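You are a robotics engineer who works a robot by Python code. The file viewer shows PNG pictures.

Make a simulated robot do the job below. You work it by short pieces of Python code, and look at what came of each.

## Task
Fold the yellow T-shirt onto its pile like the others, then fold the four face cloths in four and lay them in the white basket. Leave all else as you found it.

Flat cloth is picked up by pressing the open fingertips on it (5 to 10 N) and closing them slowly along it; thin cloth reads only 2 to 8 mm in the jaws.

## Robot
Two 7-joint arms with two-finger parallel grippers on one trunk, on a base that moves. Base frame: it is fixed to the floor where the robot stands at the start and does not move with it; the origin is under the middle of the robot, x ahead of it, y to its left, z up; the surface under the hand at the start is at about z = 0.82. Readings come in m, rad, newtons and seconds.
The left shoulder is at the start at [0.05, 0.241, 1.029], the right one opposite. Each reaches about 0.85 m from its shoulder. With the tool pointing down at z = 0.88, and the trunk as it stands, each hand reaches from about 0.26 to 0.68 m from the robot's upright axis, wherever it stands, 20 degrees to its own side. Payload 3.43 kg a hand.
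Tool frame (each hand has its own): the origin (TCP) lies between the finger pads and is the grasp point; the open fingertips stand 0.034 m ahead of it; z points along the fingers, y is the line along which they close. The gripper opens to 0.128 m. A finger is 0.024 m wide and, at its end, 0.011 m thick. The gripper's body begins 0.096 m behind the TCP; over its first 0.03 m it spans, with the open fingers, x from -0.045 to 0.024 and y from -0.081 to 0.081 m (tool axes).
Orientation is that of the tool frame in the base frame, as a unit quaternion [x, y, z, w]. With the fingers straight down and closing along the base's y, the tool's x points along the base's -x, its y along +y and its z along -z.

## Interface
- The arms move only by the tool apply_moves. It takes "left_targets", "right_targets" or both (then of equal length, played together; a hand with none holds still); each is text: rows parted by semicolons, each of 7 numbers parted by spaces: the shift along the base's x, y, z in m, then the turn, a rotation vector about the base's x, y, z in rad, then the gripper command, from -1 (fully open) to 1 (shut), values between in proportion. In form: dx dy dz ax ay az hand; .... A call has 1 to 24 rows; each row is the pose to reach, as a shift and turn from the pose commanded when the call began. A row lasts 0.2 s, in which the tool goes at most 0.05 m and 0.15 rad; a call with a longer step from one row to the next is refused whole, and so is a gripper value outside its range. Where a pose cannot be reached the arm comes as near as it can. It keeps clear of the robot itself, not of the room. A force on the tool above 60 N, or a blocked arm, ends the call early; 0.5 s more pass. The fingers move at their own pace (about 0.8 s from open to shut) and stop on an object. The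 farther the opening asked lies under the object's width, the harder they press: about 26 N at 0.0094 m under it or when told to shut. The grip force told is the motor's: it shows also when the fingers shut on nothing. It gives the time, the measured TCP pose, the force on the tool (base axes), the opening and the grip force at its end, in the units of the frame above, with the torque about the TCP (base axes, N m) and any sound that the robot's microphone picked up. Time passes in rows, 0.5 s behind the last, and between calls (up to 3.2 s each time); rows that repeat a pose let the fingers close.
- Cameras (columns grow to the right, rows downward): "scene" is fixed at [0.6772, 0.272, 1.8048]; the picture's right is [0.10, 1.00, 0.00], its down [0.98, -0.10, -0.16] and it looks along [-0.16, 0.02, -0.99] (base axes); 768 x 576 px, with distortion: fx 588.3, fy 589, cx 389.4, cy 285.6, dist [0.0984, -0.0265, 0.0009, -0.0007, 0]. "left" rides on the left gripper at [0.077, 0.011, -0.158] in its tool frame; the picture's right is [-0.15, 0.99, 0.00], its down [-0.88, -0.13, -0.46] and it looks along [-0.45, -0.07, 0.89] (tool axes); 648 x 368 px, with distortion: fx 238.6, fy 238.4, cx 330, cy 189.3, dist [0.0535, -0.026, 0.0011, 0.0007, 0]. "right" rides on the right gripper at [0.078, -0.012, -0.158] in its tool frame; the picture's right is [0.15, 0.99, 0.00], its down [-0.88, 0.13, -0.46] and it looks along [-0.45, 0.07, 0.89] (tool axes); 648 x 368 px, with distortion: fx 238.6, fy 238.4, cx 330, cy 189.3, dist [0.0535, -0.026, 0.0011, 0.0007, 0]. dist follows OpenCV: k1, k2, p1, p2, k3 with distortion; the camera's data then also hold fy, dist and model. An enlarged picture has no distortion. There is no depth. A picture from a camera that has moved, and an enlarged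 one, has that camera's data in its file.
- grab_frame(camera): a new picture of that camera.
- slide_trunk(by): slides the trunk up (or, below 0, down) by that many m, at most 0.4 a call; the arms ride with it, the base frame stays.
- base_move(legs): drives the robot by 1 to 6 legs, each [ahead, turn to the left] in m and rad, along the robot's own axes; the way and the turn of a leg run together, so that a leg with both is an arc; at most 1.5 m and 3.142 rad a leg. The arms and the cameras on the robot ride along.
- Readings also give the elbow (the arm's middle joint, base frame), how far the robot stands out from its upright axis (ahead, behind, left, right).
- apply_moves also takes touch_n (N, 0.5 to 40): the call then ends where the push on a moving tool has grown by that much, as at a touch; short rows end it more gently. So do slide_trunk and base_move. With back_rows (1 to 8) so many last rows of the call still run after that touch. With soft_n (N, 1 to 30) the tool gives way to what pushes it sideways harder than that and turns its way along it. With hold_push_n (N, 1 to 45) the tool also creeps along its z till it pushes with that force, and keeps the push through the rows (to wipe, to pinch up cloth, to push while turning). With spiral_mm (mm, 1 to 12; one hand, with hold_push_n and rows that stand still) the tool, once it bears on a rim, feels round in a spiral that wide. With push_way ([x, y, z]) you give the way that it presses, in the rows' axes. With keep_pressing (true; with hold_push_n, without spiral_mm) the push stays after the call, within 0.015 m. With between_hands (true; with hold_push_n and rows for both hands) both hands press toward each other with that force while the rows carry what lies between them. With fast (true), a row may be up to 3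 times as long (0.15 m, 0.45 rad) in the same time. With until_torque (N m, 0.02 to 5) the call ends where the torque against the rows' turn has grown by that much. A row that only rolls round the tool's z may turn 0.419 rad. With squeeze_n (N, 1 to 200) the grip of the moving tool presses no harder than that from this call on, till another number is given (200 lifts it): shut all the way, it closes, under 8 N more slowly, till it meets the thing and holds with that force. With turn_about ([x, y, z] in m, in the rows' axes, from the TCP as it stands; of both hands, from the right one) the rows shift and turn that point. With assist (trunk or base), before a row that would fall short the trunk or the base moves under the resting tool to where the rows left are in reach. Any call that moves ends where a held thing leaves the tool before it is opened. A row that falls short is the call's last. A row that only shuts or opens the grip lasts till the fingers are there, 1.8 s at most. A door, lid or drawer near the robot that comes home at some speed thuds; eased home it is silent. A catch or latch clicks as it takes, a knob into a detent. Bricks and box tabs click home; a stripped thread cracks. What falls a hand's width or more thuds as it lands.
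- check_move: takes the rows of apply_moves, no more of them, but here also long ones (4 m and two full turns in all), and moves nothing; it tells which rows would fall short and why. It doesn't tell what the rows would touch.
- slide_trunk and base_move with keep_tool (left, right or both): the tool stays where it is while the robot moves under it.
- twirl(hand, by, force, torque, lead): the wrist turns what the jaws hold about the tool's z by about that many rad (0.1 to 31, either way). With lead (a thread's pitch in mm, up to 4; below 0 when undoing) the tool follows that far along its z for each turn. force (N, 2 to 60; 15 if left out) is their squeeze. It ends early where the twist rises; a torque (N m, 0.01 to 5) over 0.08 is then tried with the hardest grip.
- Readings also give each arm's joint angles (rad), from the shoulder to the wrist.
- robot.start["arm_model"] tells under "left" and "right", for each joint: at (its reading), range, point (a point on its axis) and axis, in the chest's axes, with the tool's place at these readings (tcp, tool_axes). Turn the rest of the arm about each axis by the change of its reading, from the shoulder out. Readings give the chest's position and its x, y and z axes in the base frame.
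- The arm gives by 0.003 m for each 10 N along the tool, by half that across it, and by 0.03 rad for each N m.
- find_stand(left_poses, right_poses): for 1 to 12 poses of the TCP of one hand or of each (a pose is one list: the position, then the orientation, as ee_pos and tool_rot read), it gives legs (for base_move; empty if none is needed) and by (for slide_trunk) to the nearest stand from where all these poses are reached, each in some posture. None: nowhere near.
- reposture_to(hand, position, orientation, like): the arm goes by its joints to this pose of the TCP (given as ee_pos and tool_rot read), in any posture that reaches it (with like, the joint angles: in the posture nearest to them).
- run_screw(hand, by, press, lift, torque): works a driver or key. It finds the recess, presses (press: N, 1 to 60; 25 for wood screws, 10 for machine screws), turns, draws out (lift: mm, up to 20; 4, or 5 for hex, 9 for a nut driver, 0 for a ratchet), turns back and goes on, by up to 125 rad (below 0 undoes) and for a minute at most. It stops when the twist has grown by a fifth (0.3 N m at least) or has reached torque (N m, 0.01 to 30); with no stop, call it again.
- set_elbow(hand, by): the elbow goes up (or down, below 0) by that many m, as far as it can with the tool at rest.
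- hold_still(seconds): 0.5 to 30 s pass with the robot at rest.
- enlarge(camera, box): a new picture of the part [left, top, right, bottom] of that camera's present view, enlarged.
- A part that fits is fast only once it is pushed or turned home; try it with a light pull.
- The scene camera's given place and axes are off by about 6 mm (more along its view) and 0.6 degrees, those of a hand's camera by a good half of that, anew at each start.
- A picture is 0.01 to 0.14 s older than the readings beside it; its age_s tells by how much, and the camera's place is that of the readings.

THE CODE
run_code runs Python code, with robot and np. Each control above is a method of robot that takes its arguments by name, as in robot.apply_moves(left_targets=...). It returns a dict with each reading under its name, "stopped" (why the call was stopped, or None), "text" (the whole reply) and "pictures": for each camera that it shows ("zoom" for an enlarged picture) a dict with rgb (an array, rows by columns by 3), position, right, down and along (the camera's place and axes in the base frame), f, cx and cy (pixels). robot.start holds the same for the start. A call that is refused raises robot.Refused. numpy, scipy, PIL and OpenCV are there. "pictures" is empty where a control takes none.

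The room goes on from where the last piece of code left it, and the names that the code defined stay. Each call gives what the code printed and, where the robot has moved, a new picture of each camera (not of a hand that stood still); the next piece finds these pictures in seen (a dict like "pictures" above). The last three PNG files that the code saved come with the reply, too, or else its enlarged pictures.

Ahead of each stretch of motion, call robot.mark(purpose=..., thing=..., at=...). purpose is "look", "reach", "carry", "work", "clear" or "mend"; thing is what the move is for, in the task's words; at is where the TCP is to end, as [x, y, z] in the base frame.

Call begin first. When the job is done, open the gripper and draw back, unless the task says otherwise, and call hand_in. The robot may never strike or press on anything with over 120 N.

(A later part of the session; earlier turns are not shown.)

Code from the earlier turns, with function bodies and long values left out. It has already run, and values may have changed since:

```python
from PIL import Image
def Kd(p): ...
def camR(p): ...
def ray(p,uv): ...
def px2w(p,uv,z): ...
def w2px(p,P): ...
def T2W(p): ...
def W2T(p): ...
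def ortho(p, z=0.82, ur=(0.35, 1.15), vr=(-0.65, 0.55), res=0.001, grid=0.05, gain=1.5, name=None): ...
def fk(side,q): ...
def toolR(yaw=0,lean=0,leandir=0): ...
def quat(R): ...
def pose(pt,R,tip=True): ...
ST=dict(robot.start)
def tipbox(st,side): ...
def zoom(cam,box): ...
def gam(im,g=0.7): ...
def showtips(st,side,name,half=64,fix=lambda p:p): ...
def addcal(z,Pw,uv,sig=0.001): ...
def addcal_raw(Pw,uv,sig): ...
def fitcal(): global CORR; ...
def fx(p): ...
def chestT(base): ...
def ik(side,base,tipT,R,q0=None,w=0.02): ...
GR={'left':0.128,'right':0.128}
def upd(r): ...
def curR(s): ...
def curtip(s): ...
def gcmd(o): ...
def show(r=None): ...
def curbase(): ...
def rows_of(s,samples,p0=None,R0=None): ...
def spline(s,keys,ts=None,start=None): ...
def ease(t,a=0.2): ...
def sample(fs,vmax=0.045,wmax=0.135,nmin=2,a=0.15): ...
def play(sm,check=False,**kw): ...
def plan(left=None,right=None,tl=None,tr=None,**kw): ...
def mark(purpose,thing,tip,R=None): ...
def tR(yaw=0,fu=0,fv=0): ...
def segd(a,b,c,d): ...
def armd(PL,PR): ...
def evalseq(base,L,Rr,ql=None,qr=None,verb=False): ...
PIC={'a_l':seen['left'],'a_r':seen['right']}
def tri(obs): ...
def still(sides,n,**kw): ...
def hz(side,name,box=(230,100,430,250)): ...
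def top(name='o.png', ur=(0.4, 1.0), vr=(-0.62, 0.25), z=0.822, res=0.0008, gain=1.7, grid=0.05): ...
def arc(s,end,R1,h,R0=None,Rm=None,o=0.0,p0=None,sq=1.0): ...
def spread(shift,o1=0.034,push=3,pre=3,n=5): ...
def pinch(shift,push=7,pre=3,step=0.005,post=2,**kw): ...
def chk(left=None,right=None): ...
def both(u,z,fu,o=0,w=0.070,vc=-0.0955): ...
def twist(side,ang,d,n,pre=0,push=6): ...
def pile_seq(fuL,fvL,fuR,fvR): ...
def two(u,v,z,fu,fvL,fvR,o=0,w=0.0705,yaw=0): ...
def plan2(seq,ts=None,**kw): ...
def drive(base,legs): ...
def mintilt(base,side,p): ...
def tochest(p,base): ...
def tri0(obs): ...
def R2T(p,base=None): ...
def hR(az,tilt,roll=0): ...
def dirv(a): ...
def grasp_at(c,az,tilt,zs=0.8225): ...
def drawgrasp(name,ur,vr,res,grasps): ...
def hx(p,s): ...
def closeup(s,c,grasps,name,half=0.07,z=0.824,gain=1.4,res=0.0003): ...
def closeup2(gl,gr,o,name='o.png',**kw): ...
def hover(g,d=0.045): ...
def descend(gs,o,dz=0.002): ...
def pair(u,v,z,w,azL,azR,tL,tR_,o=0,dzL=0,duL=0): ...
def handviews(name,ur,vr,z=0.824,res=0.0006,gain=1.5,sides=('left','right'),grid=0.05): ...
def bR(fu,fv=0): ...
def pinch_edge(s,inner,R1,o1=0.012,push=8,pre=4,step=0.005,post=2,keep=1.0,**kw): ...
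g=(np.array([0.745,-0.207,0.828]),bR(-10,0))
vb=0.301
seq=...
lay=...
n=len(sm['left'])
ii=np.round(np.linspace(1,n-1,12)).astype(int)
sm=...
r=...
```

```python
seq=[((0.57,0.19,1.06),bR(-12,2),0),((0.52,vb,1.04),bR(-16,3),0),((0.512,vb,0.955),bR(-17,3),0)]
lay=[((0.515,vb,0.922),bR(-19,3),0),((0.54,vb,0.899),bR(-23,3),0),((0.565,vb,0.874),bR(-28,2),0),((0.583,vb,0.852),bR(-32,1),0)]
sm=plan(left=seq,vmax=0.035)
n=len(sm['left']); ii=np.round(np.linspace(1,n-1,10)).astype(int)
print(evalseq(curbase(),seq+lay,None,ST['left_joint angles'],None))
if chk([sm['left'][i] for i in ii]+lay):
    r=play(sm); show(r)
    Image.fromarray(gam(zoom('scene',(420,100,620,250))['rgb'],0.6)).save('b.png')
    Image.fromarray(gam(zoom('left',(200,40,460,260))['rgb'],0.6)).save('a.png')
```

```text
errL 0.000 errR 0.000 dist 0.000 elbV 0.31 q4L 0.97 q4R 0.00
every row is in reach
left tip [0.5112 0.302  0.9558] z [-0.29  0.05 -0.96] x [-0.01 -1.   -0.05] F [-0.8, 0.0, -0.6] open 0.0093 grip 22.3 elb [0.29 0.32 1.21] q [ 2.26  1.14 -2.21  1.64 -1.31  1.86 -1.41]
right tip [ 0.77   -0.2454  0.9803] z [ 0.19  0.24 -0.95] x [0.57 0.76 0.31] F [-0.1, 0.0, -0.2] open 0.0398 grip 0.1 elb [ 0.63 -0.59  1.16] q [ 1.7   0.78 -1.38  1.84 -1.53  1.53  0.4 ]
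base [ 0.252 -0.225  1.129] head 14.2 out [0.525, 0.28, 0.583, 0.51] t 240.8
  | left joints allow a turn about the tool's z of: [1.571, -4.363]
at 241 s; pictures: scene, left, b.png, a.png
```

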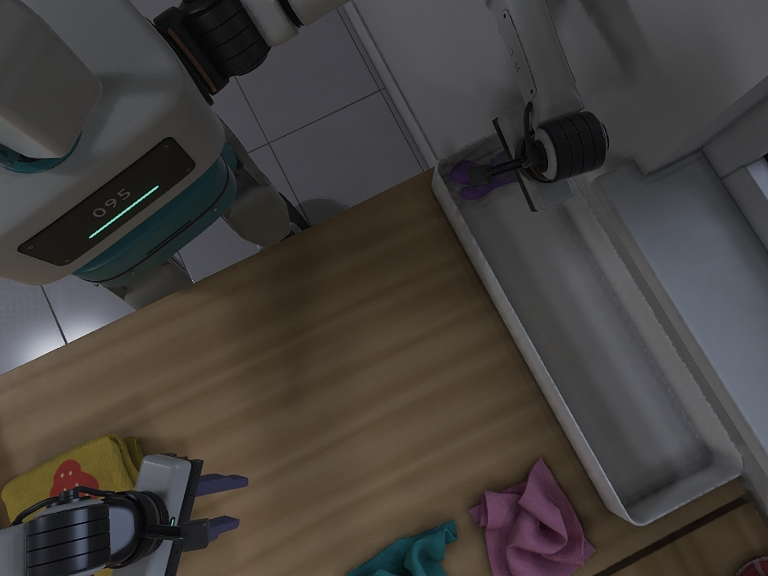

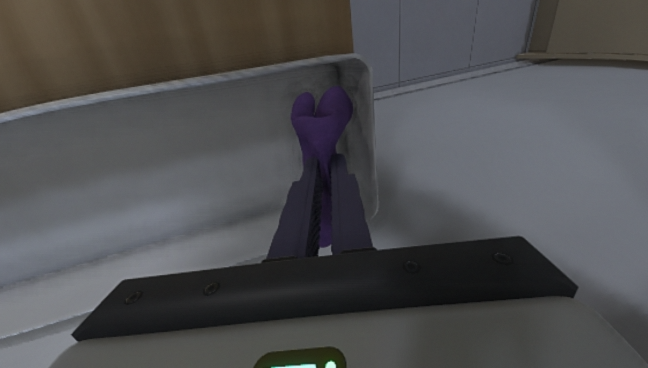

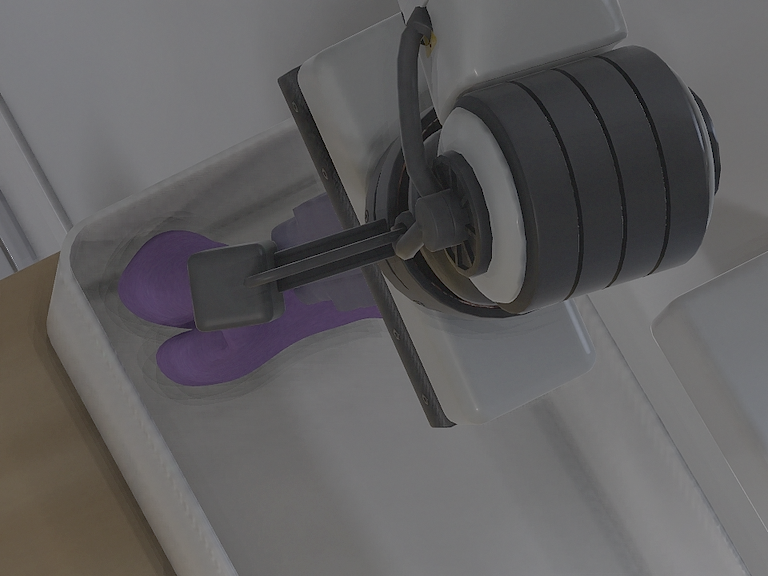

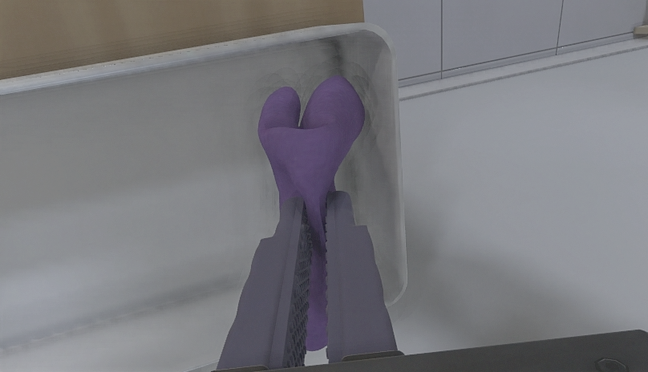

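```python
lay=[((0.497,vb,0.94),bR(-17,3),0),((0.502,vb,0.92),bR(-19,3),0),((0.53,vb,0.898),bR(-23,3),0),((0.562,vb,0.872),bR(-28,2),0),((0.585,vb,0.851),bR(-32,1),0)]
sm=plan(left=lay,vmax=0.016)
if play(sm,check=True):
    r=play(sm); show(r)
    top('o.png',ur=(0.42,0.7),vr=(0.19,0.45),res=0.0004,gain=2.2,z=0.835)
    Image.fromarray(gam(zoom('left',(240,40,500,260))['rgb'],0.6)).save('a.png')
```

```text
check 13 rows: every row is in reach
left tip [0.587  0.3001 0.851 ] z [-0.53  0.01 -0.85] x [-0.01 -1.   -0.01] F [1.1, -0.3, 0.8] open 0.0093 grip 22.4 elb [0.44 0.25 1.17] q [ 1.77  0.66 -2.23  0.96 -1.17  1.8  -1.65]
right tip [ 0.77   -0.2454  0.9803] z [ 0.19  0.24 -0.95] x [0.57 0.76 0.31] F [-0.2, 0.3, 0.4] open 0.0398 grip 0.1 elb [ 0.63 -0.59  1.16] q [ 1.7   0.78 -1.38  1.84 -1.53  1.53  0.4 ]
base [ 0.252 -0.225  1.129] head 14.2 out [0.639, 0.28, 0.491, 0.51] t 245.0
  | left joints allow a turn about the tool's z of: [1.396, -4.712]
at 245 s; pictures: scene, left, o.png, a.png
```

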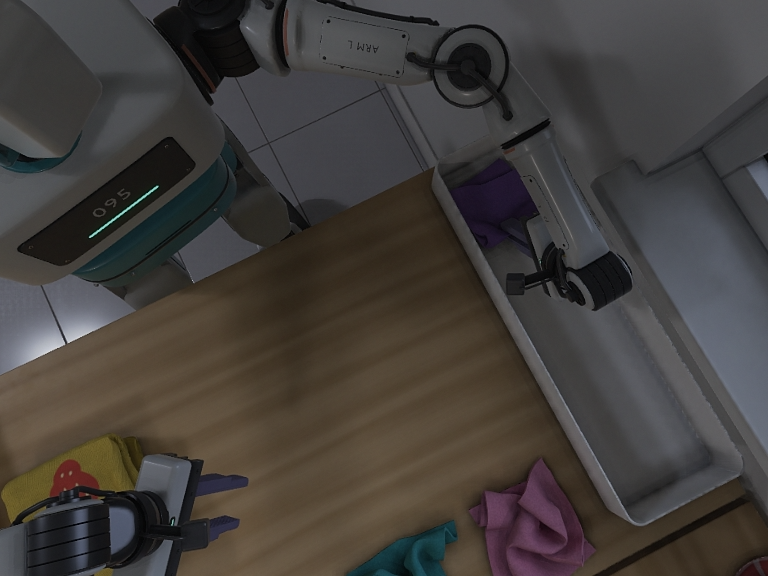

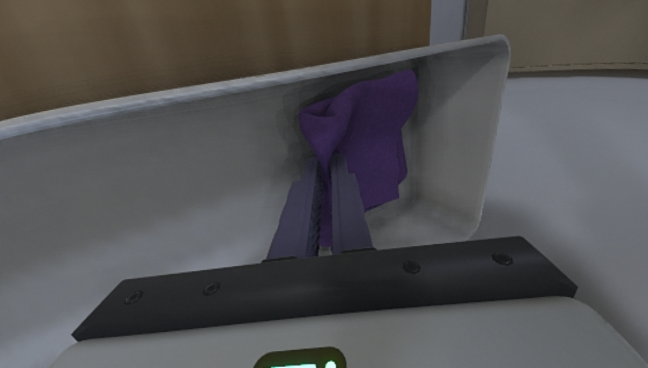

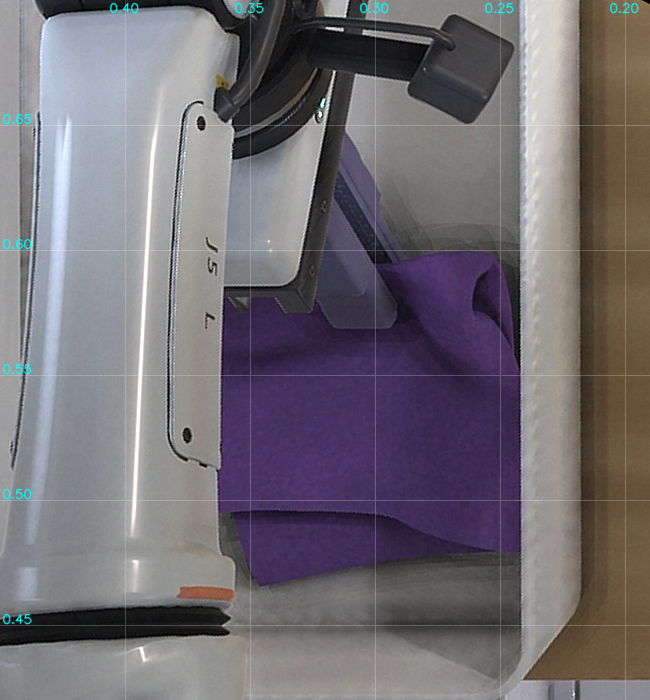

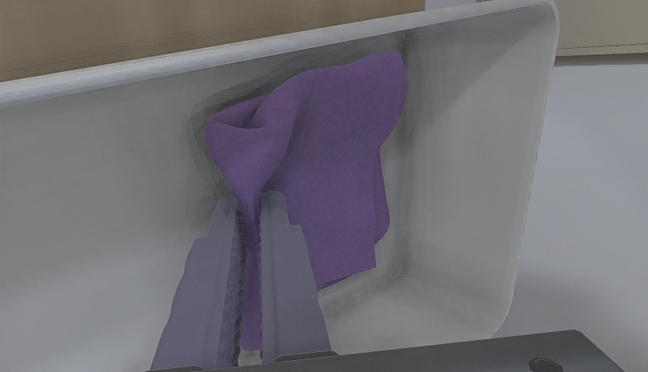

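```python
p=curtip('left')
sm=plan(left=[(p+[0,0,0.002],bR(-31,1),0.03),(p+[0.003,0,0.002],bR(-29,1),0.03),(p+[0.04,0,0.002],bR(-18,1),0.03),(p+[0.06,0,0.05],bR(-10,1),0.03),(p+[0.09,-0.02,0.13],bR(0,1),0.03)],tl=[0.12,0.25,0.55,0.75,1],nmin=13,a=0.05)
if play(sm,check=True):
    mark('clear','purple face cloth',p+[0.09,-0.02,0.13])
    r=play(sm); show(r)
    top('o.png',ur=(0.42,0.7),vr=(0.19,0.45),res=0.0004,gain=2.2,z=0.835)
    zl=hx(zoom('left',(320,60,560,260)),'left'); Image.fromarray(gam(zl['rgb'],0.6)).save('a.png')
    ortho(zl,z=0.835,ur=(0.42,0.7),vr=(0.19,0.45),res=0.0004,gain=2.2,name='o2.png')
```

```text
check 13 rows: every row is in reach
left tip [0.6758 0.2797 0.9799] z [-0.01  0.02 -1.  ] x [ 0.01 -1.   -0.02] F [0.0, 0.6, 0.2] open 0.0303 grip 0.1 elb [0.38 0.28 1.23] q [ 2.12  0.85 -2.08  1.26 -1.23  1.61 -1.48]
right tip [ 0.7701 -0.2453  0.9803] z [ 0.19  0.24 -0.95] x [0.57 0.76 0.31] F [-0.4, 0.1, 0.2] open 0.0398 grip 0.2 elb [ 0.63 -0.59  1.16] q [ 1.7   0.78 -1.38  1.84 -1.53  1.53  0.4 ]
base [ 0.252 -0.225  1.129] head 14.2 out [0.6, 0.28, 0.531, 0.51] t 248.1
  | left joints allow a turn about the tool's z of: [1.396, -4.538]
at 248 s; pictures: scene, left, o.png, a.png, o2.png
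```

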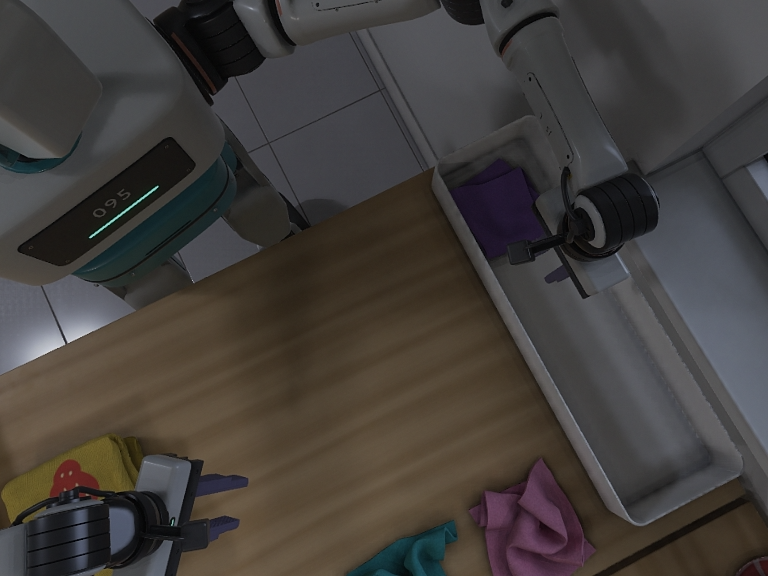

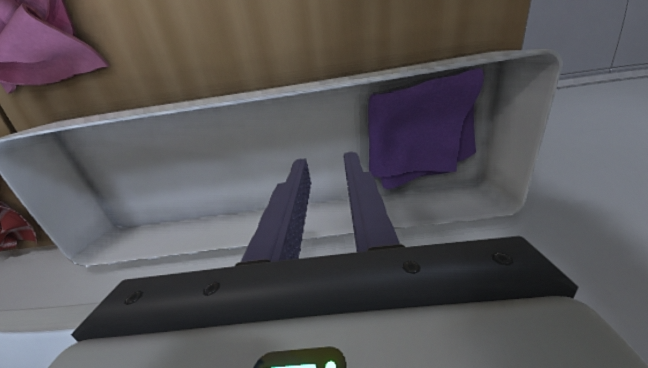

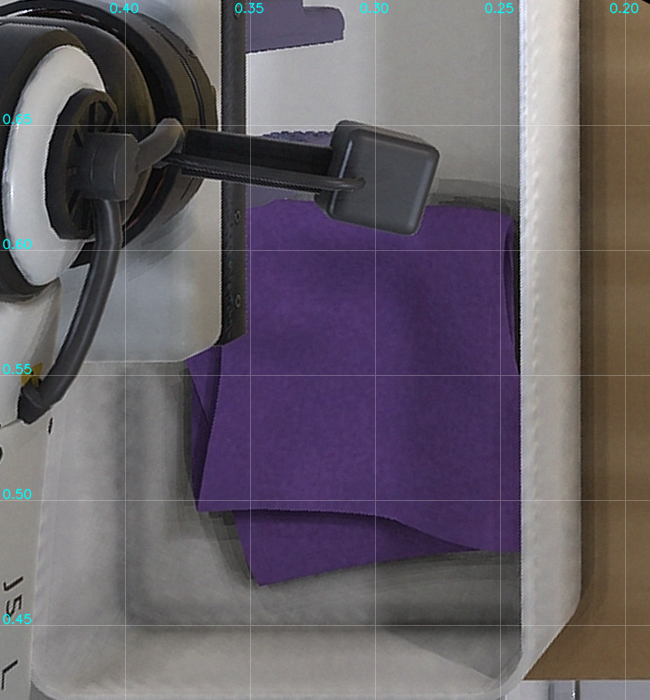

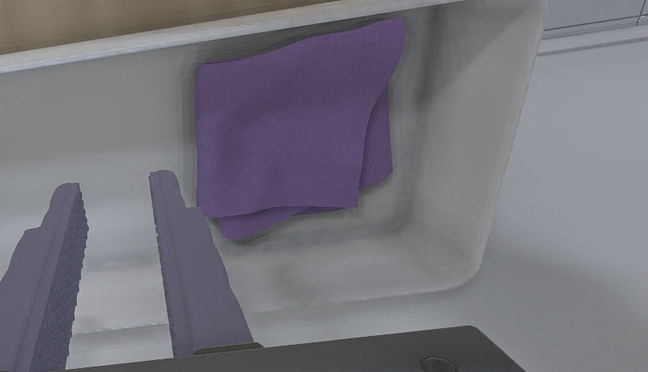

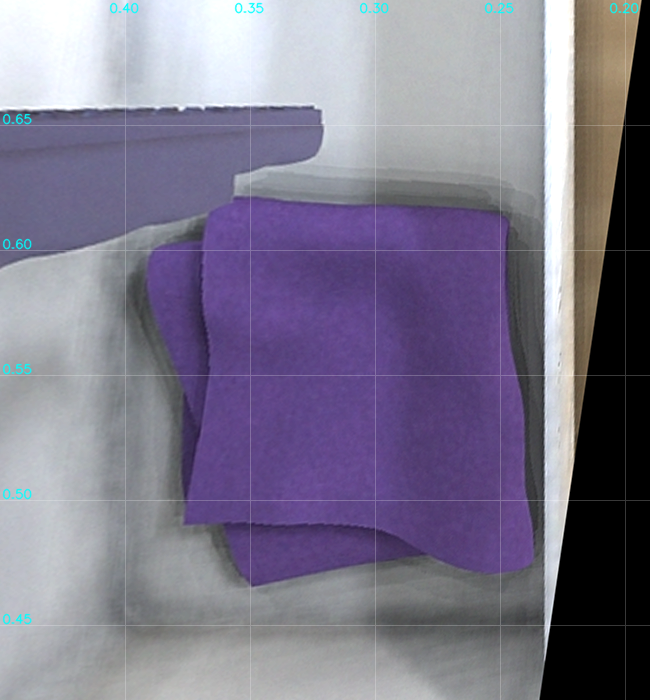

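```python
ims=[]
for p,s in ((PIC['k_l'],'left'),(PIC['k_r'],'right')):
    ortho(hx(p,s),z=0.826,ur=(0.88,1.16),vr=(-0.24,0.04),res=0.0005,gain=1.4,name='o2.png',grid=0.02); ims.append(np.array(Image.open('o2.png')))
Image.fromarray(np.hstack(ims)).save('o2.png')
top('o.png',ur=(0.9,1.14),vr=(-0.2,0.22),res=0.0004,gain=2.0,grid=0.02)
Image.fromarray(gam(zoom('right',(360,0,520,90))['rgb'],0.7)).save('b.png')
```

```text
at 248 s; pictures: o2.png, o.png, b.png
```

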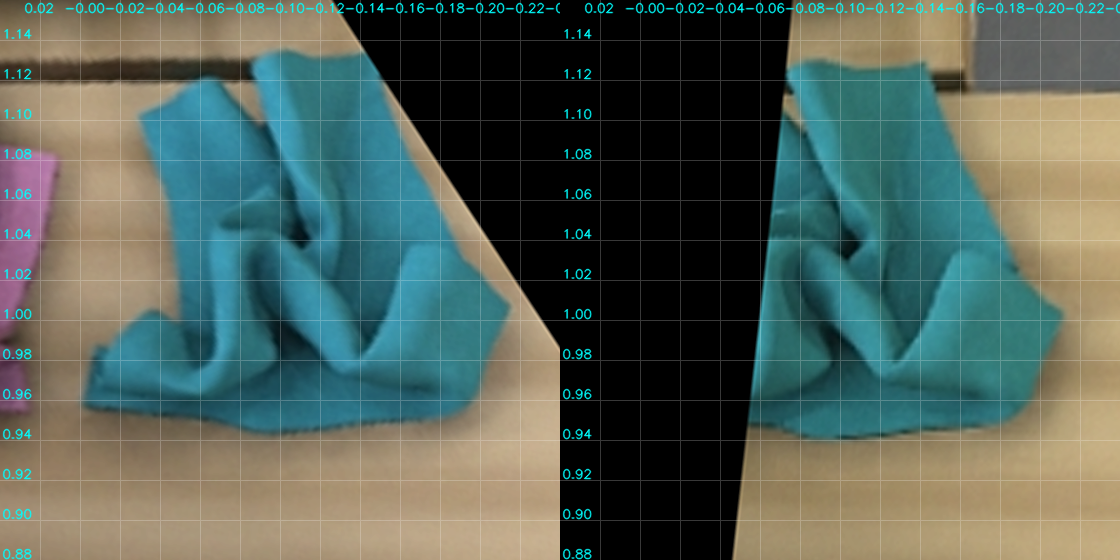

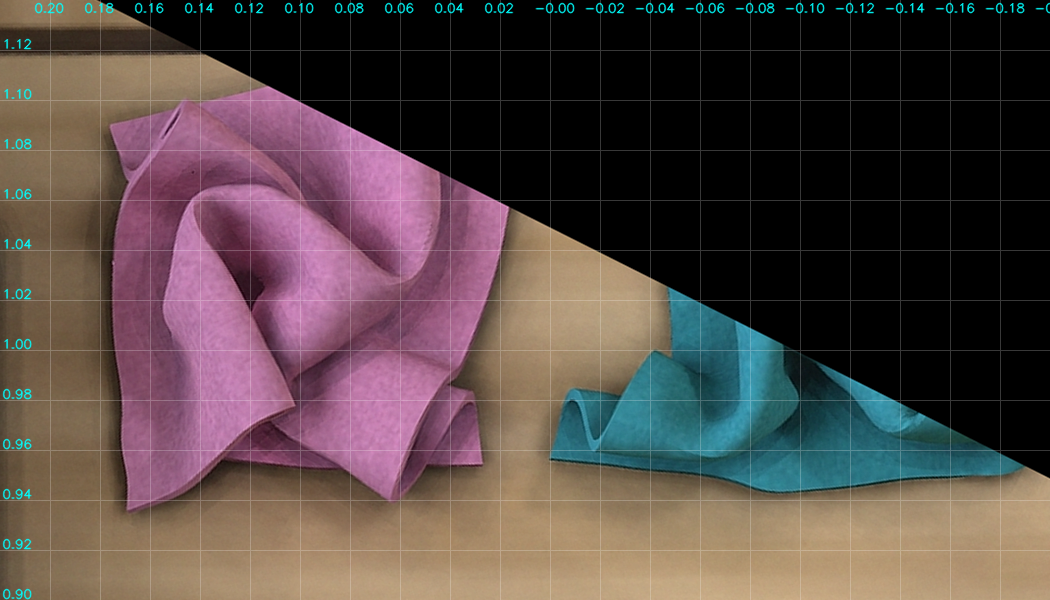

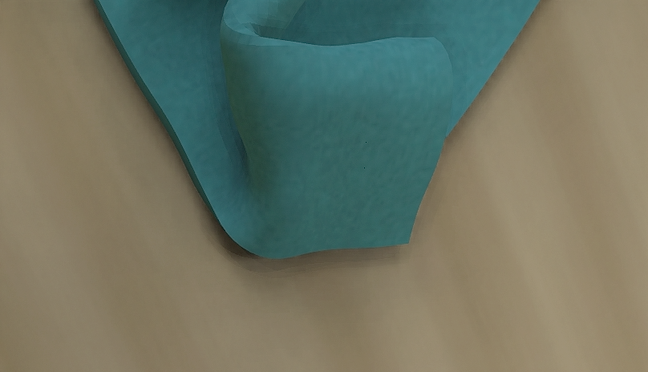

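```python
gr=grasp_at(np.array([0.981,-0.186,0]),57,31,zs=0.823); gl=grasp_at(np.array([0.964,-0.003,0]),-4,36,zs=0.823)
sm=plan(left=[((0.80,0.13,0.99),hR(-45,18),0.012),(hover(gl,0.09),gl[1],0.0),(hover(gl,0.055),gl[1],0.0)],
        right=[((0.88,-0.235,0.95),hR(55,25),0.04),(hover(gr,0.09),gr[1],0.04),(hover(gr,0.055),gr[1],0.04)],tl=[0.45,0.85,1],tr=[0.45,0.85,1],vmax=0.04)
n=len(sm['left']); ii=np.round(np.linspace(1,n-1,10)).astype(int)
if chk([sm['left'][i] for i in ii]+[(*gl,0)],[sm['right'][i] for i in ii]+[(*gr,0.04)]):
    mark('reach','teal face cloth',*gr)
    r=play(sm); show(r)
    a=closeup('left',gl[0],[(*gl,0)],'o.png'); b=closeup('right',gr[0],[(*gr,0.04)],'o.png'); h=min(len(a),len(b)); Image.fromarray(np.hstack([a[:h],b[:h]])).save('o.png')
```

```text
every row is in reach
left tip [ 0.9566 -0.0039  0.8737] z [ 0.59 -0.04 -0.81] x [ 0.8  -0.06  0.59] F [0.7, -0.8, 0.8] open 0.0001 grip 15.9 elb [0.53 0.12 1.18] q [ 1.78  0.13 -2.18  0.99 -1.42  0.67  0.62]
right tip [ 0.9766 -0.1918  0.875 ] z [ 0.28  0.43 -0.86] x [0.47 0.72 0.51] F [0.0, 0.1, -0.4] open 0.0398 grip 0.1 elb [ 0.67 -0.49  1.09] q [ 1.44  0.44 -1.36  0.94 -1.61  1.11 -0.3 ]
base [ 0.252 -0.225  1.129] head 14.2 out [0.749, 0.28, 0.34, 0.423] t 252.3
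  | left joints allow a turn about the tool's z of: [3.491, -2.443]
  | right joints allow a turn about the tool's z of: [3.316, -2.618]
at 252 s; pictures: scene, right, left, o.png
```

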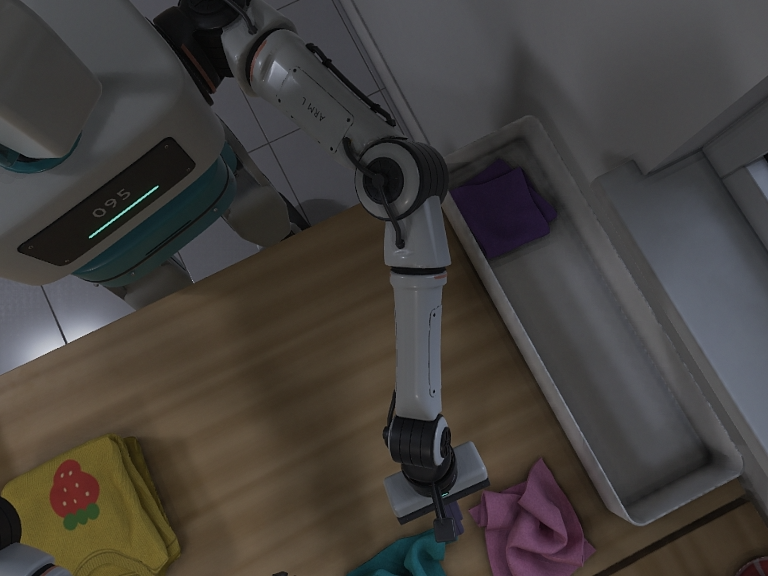

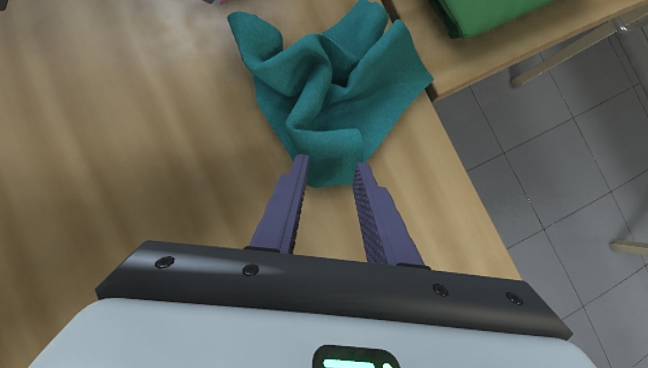

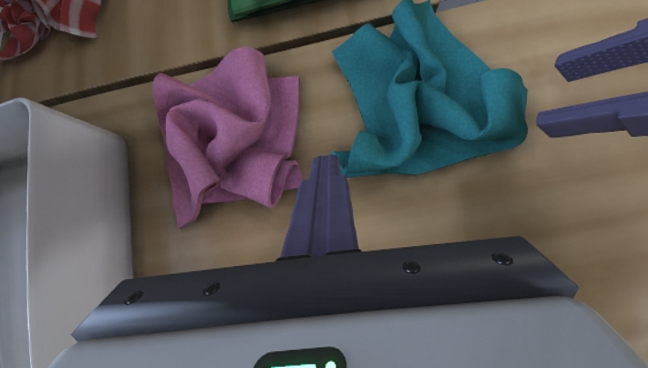

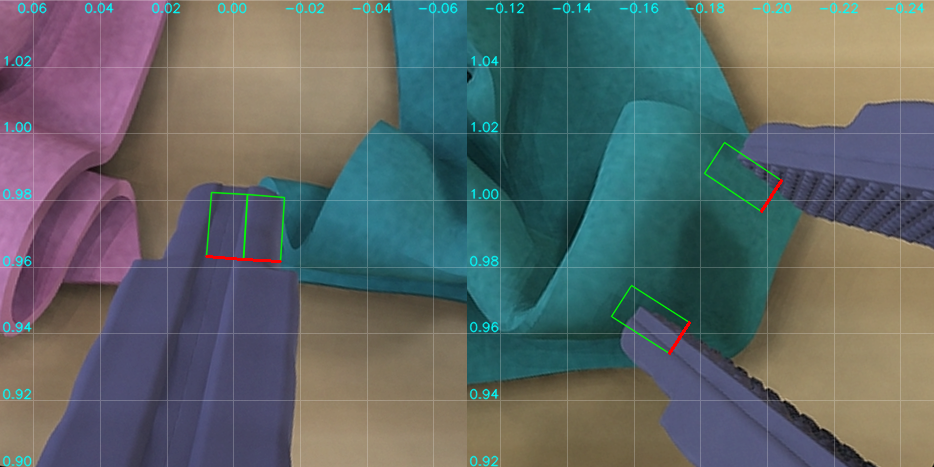

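```python
Image.fromarray(gam(zoom('left',(440,40,570,170))['rgb'],0.6)).save('a.png')
Image.fromarray(gam(zoom('right',(270,100,400,210))['rgb'],0.6)).save('b.png')
print(tri([(hx(seen['left'],'left'),(527,88)),(hx(PIC['k_r'],'right'),(446,92))]))
```

```text
[ 1.00438612 -0.2124555   0.83110881]
at 252 s; pictures: a.png, b.png
```

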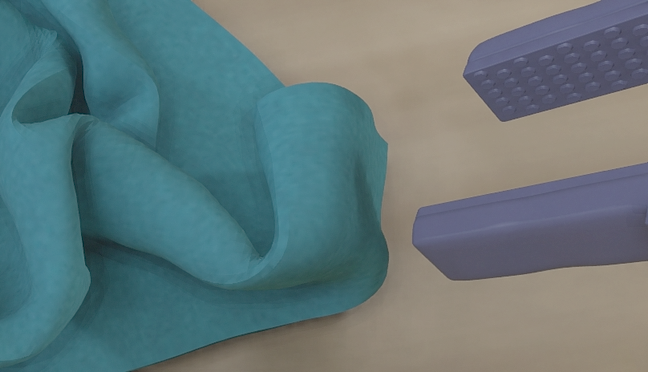

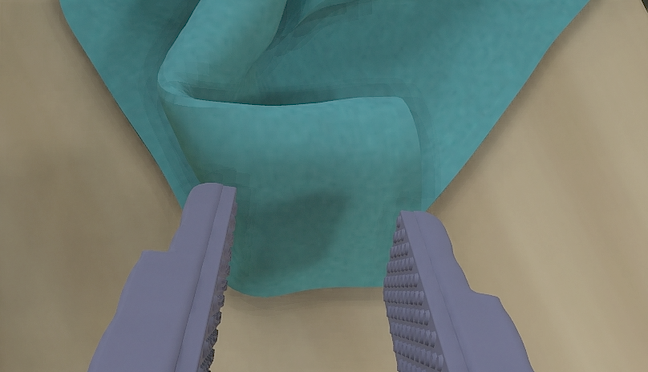

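```python
gr=grasp_at(np.array([0.9745,-0.183,0]),50,31,zs=0.823); gl=grasp_at(np.array([0.963,-0.003,0]),-4,36,zs=0.823)
a=closeup('right',gr[0],[(*gr,0.04)],'o.png')
r=descend({'left':gl,'right':gr},{'left':0.0,'right':0.04}); show(r)
r=pinch({'right':0.004*dirv(140)},pre=4,push=9,step=0.005,push_way=[0,0,-1]); show(r)
Image.fromarray(gam(zoom('left',(280,40,580,240))['rgb'],0.6)).save('a.png')
hz('right','b.png')
```

```text
left tip [ 0.9735 -0.0047  0.8313] z [ 0.58 -0.04 -0.81] x [ 0.81 -0.06  0.58] F [0.0, -0.6, -1.1] open 0.0001 grip 16.1 elb [0.54 0.1  1.14] q [ 1.65  0.06 -2.15  0.79 -1.39  0.66  0.5 ]
right tip [ 0.98   -0.1756  0.8318] z [ 0.33  0.4  -0.85] x [0.55 0.65 0.52] F [-0.5, 0.3, 1.8] open 0.0398 grip 0.1 elb [ 0.66 -0.48  1.08] q [ 1.38  0.4  -1.4   0.94 -1.7   1.   -0.12]
base [ 0.252 -0.225  1.129] head 14.2 out [0.764, 0.28, 0.318, 0.41] t 253.8
  | left joints allow a turn about the tool's z of: [3.491, -2.618]
  | right joints allow a turn about the tool's z of: [3.142, -2.793]
left tip [ 0.9704 -0.0036  0.832 ] z [ 0.58 -0.04 -0.81] x [ 0.81 -0.06  0.58] F [-0.2, 0.7, -0.7] open 0.0001 grip 16.0 elb [0.54 0.1  1.14] q [ 1.65  0.06 -2.15  0.79 -1.39  0.66  0.5 ]
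right tip [ 0.9765 -0.1727  0.8312] z [ 0.34  0.4  -0.85] x [0.54 0.65 0.53] F [-0.2, -1.0, 9.8] open 0.0079 grip 18.5 elb [ 0.66 -0.48  1.07] q [ 1.37  0.41 -1.41  0.96 -1.71  0.98 -0.11]
base [ 0.25  -0.225  1.13 ] head 14.2 out [0.763, 0.28, 0.318, 0.412] t 257.0
  | left_mean force: [0.06, 0.17, -0.2]
  | right_mean force: [-0.4, -0.31, 8.67]
  | right joints allow a turn about the tool's z of: [3.142, -2.793]
at 257 s; pictures: scene, right, left, o.png, a.png, b.png
```

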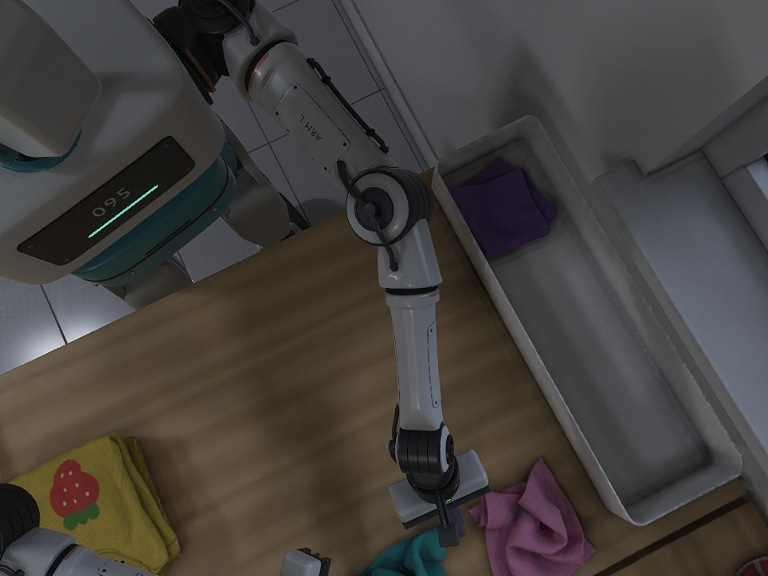

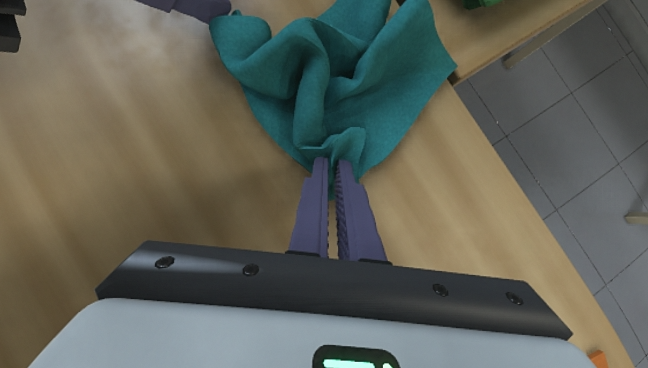

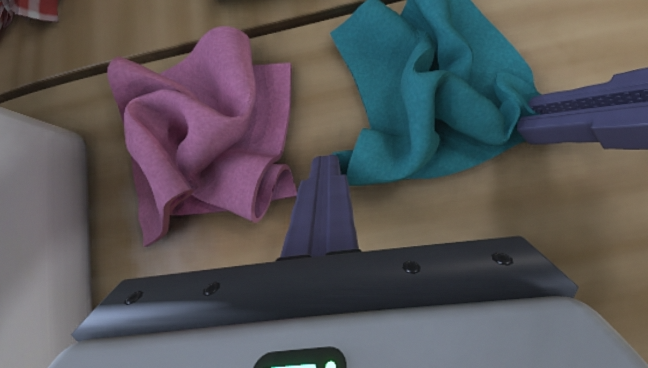

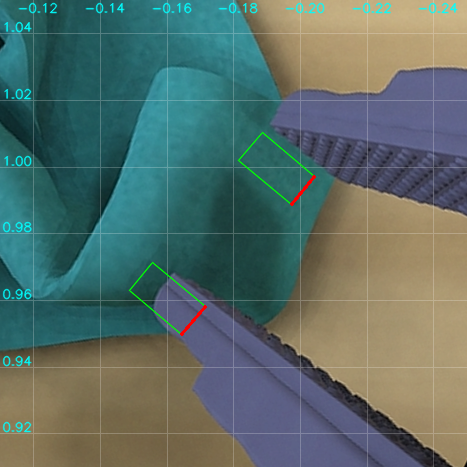

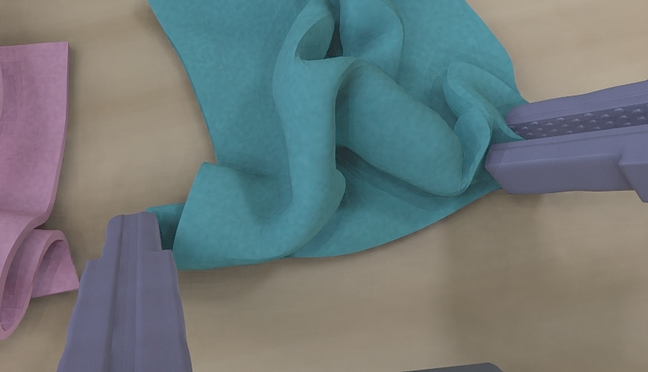

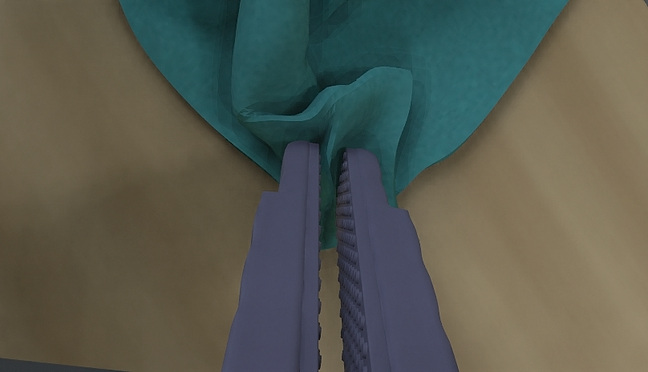

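```python
print(GR)
for s in ['left','right']:
    print(s, curtip(s))
print(curbase())
```

```text
{'left': 0.0, 'right': 0}
left [ 0.97039961 -0.00361057  0.83199356]
right [ 0.97650585 -0.17274578  0.83119432]
(np.float64(0.25038988386885785), np.float64(-0.22497241176673172), np.float64(13.76620431334835), np.float64(0.10109999999999997))
at 257 s; pictures: none, as the robot has not moved
```

```python
handviews('a.png',(0.88,1.14),(-0.26,0.22),res=0.0005)
from PIL import Image
for s in ['left','right']:
    p=robot.grab_frame(camera=s)['pictures'][s]
    Image.fromarray(gam(p['rgb'],1.3) if False else p['rgb']).resize((1296,736)).save(s+'.png')
```

```text
at 257 s; pictures: a.png, left.png, right.png
```

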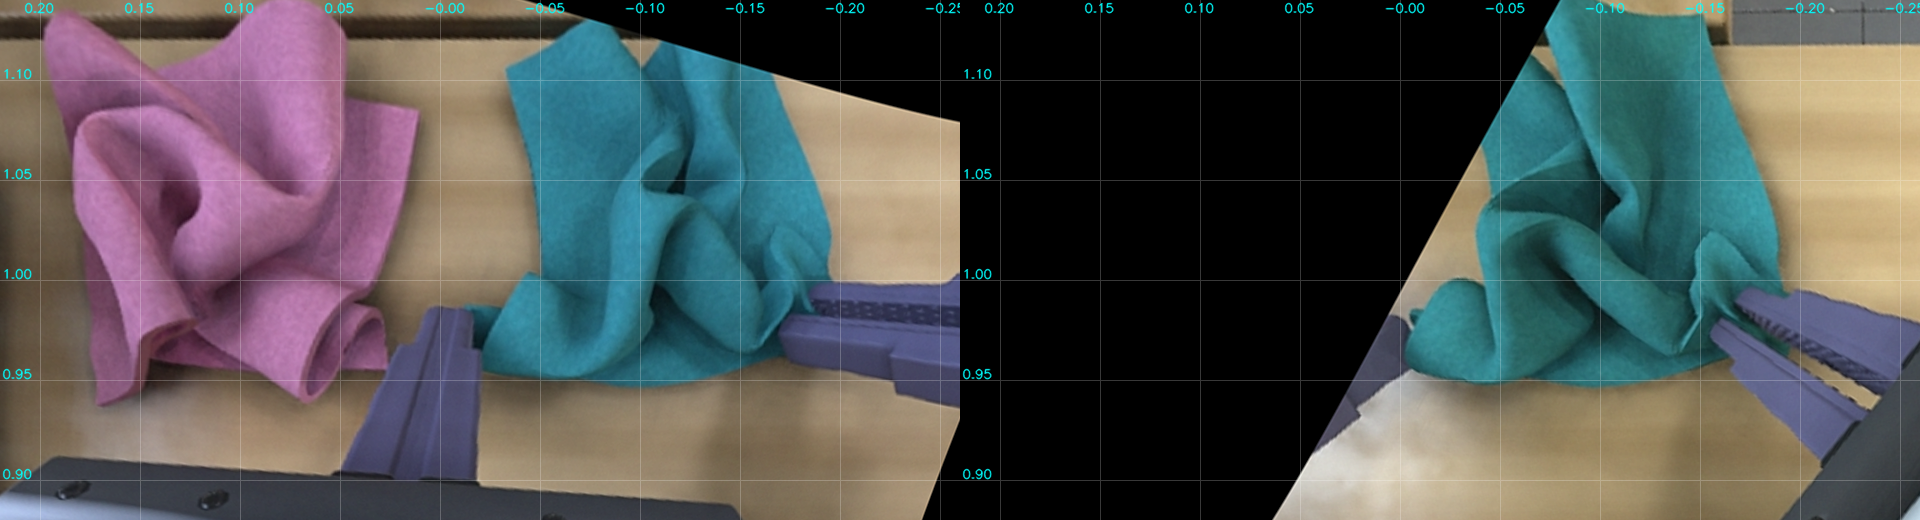

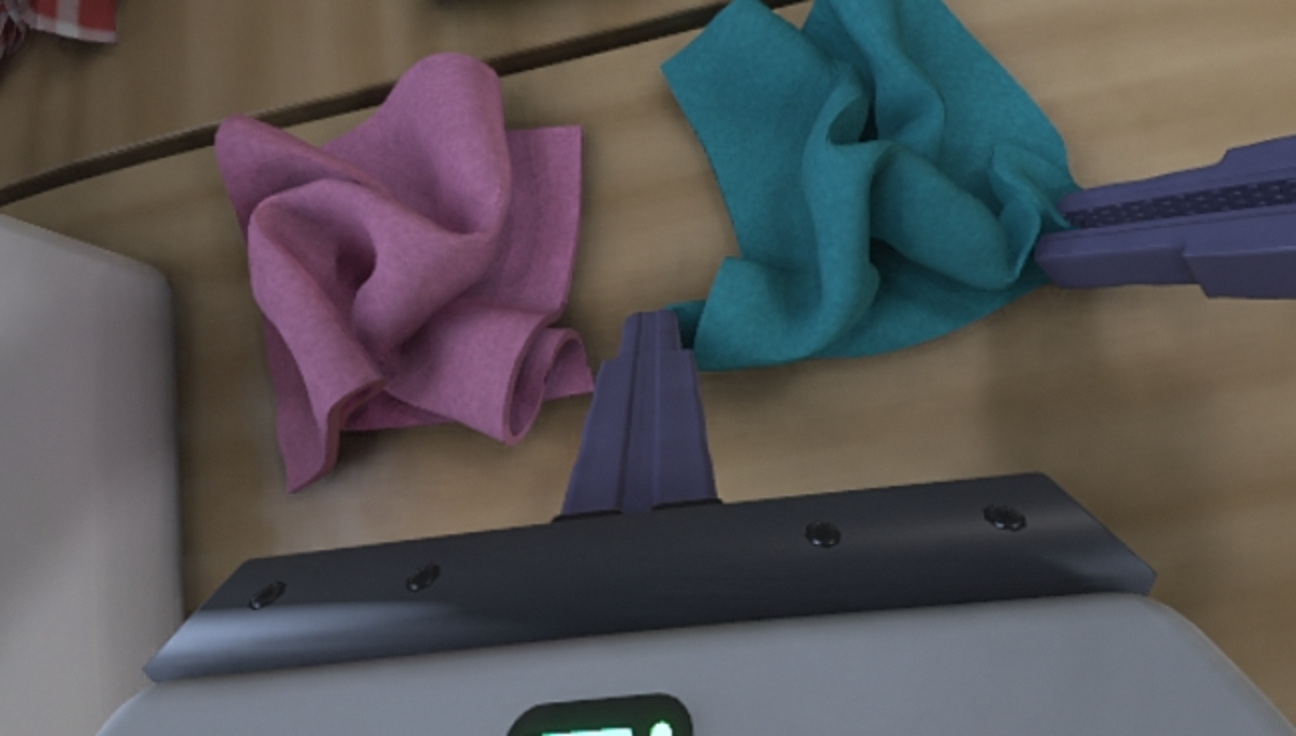

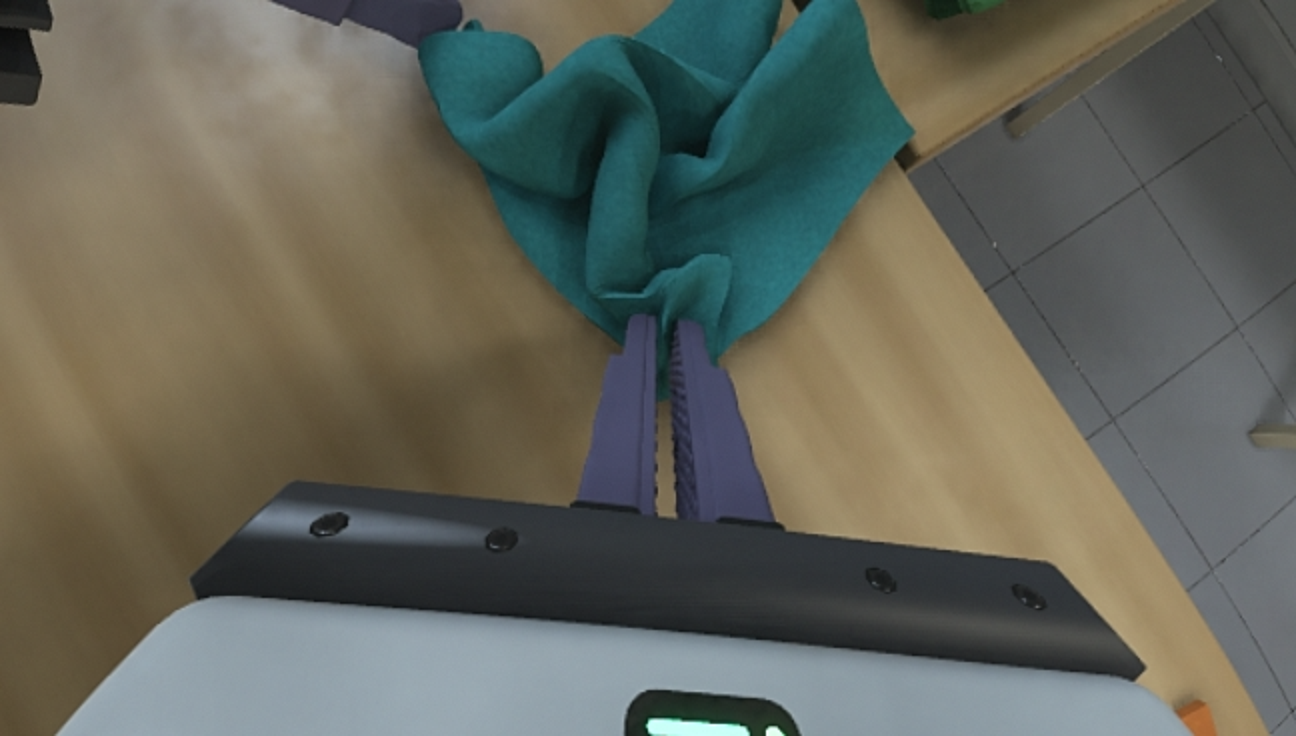

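```python
hz('left','a.png',(270,110,400,210))
hz('right','b.png',(160,0,290,80))
top('c.png',ur=(0.85,1.1),vr=(-0.25,0.2),res=0.0005)
show()
```

```text
left tip [ 0.9704 -0.0036  0.832 ] z [ 0.58 -0.04 -0.81] x [ 0.81 -0.06  0.58] F [-0.2, 0.7, -0.7] open 0.0001 grip 16.0 elb [0.54 0.1  1.14] q [ 1.65  0.06 -2.15  0.79 -1.39  0.66  0.5 ]
right tip [ 0.9765 -0.1727  0.8312] z [ 0.34  0.4  -0.85] x [0.54 0.65 0.53] F [-0.2, -1.0, 9.8] open 0.0079 grip 18.5 elb [ 0.66 -0.48  1.07] q [ 1.37  0.41 -1.41  0.96 -1.71  0.98 -0.11]
base [ 0.25  -0.225  1.13 ] head 14.2 out [0.763, 0.28, 0.318, 0.412] t 257.0
at 257 s; pictures: a.png, b.png, c.png
```

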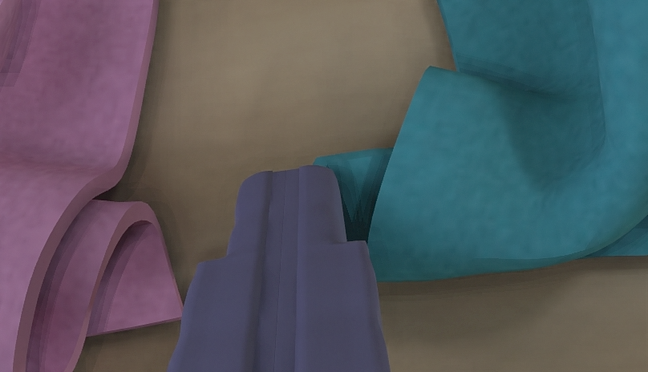

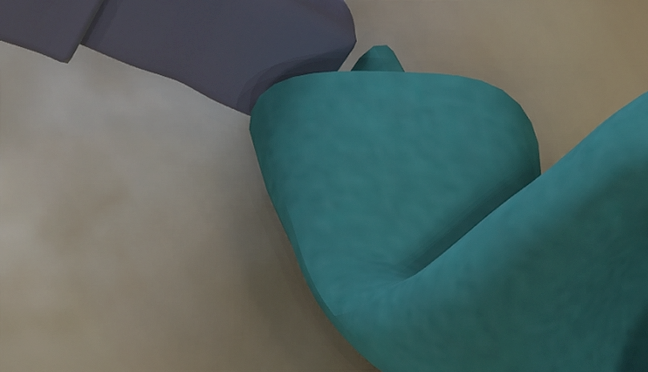

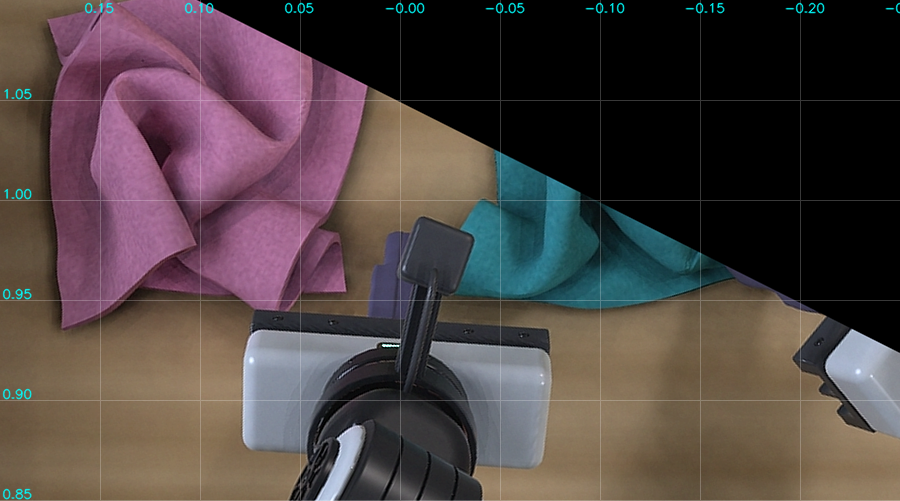

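```python
def drag2(d,n,pre=4,push=4,pre_d=None,ang=None):
    T={}
    for s,dd in d.items():
        dd=T2W(dd); p=T2W(pre_d[s]) if pre_d and s in pre_d else np.zeros(3); rows=[]
        for i in range(pre): rows.append('%.5f %.5f %.5f 0 0 0 %.4f'%(*p,gcmd(GR[s])))
        for i in range(1,n+1):
            f=ease(i/n,0.15); rows.append('%.5f %.5f %.5f 0 0 %.4f %.4f'%(*(p+dd*f),np.radians(ang[s])*f if ang else 0,gcmd(GR[s])))
        T[s+'_targets']='; '.join(rows)
    return T
T=drag2({'left':[-0.15,-0.05,0],'right':[-0.145,-0.06,0]},9,pre=4,pre_d={'left':[0.001,-0.003,-0.002]})
print(robot.check_move(**T)['text'])
mark('work','teal face cloth',curtip('left')+[-0.15,-0.053,0],curR('left'))
r=upd(robot.apply_moves(**T,hold_push_n=4.5,push_way=[0,0,-1])); show(r)
handviews('a.png',(0.74,1.10),(-0.32,0.06),res=0.0005)
top('c.png',ur=(0.7,1.1),vr=(-0.35,0.2),res=0.0006)
```

```text
every row is in reach
left tip [ 0.8252 -0.058   0.8292] z [ 0.59 -0.05 -0.81] x [ 0.81 -0.05  0.59] F [2.1, 1.3, 5.6] open 0.0001 grip 16.2 elb [0.51 0.14 1.23] q [ 1.94  0.21 -2.33  1.68 -2.04  0.65  1.52]
right tip [ 0.8336 -0.2314  0.8301] z [ 0.34  0.4  -0.85] x [0.54 0.66 0.53] F [1.6, 1.8, 5.8] open 0.0048 grip 25.2 elb [ 0.61 -0.61  1.07] q [ 1.31  0.86 -1.46  1.83 -1.96  1.01  0.38]
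base [ 0.251 -0.225  1.13 ] head 14.2 out [0.608, 0.28, 0.358, 0.528] t 260.0
  | left joints allow a turn about the tool's z of: [4.712, -2.443]
  | right joints allow a turn about the tool's z of: [3.491, -3.491]
at 260 s; pictures: scene, right, left, a.png, c.png
```

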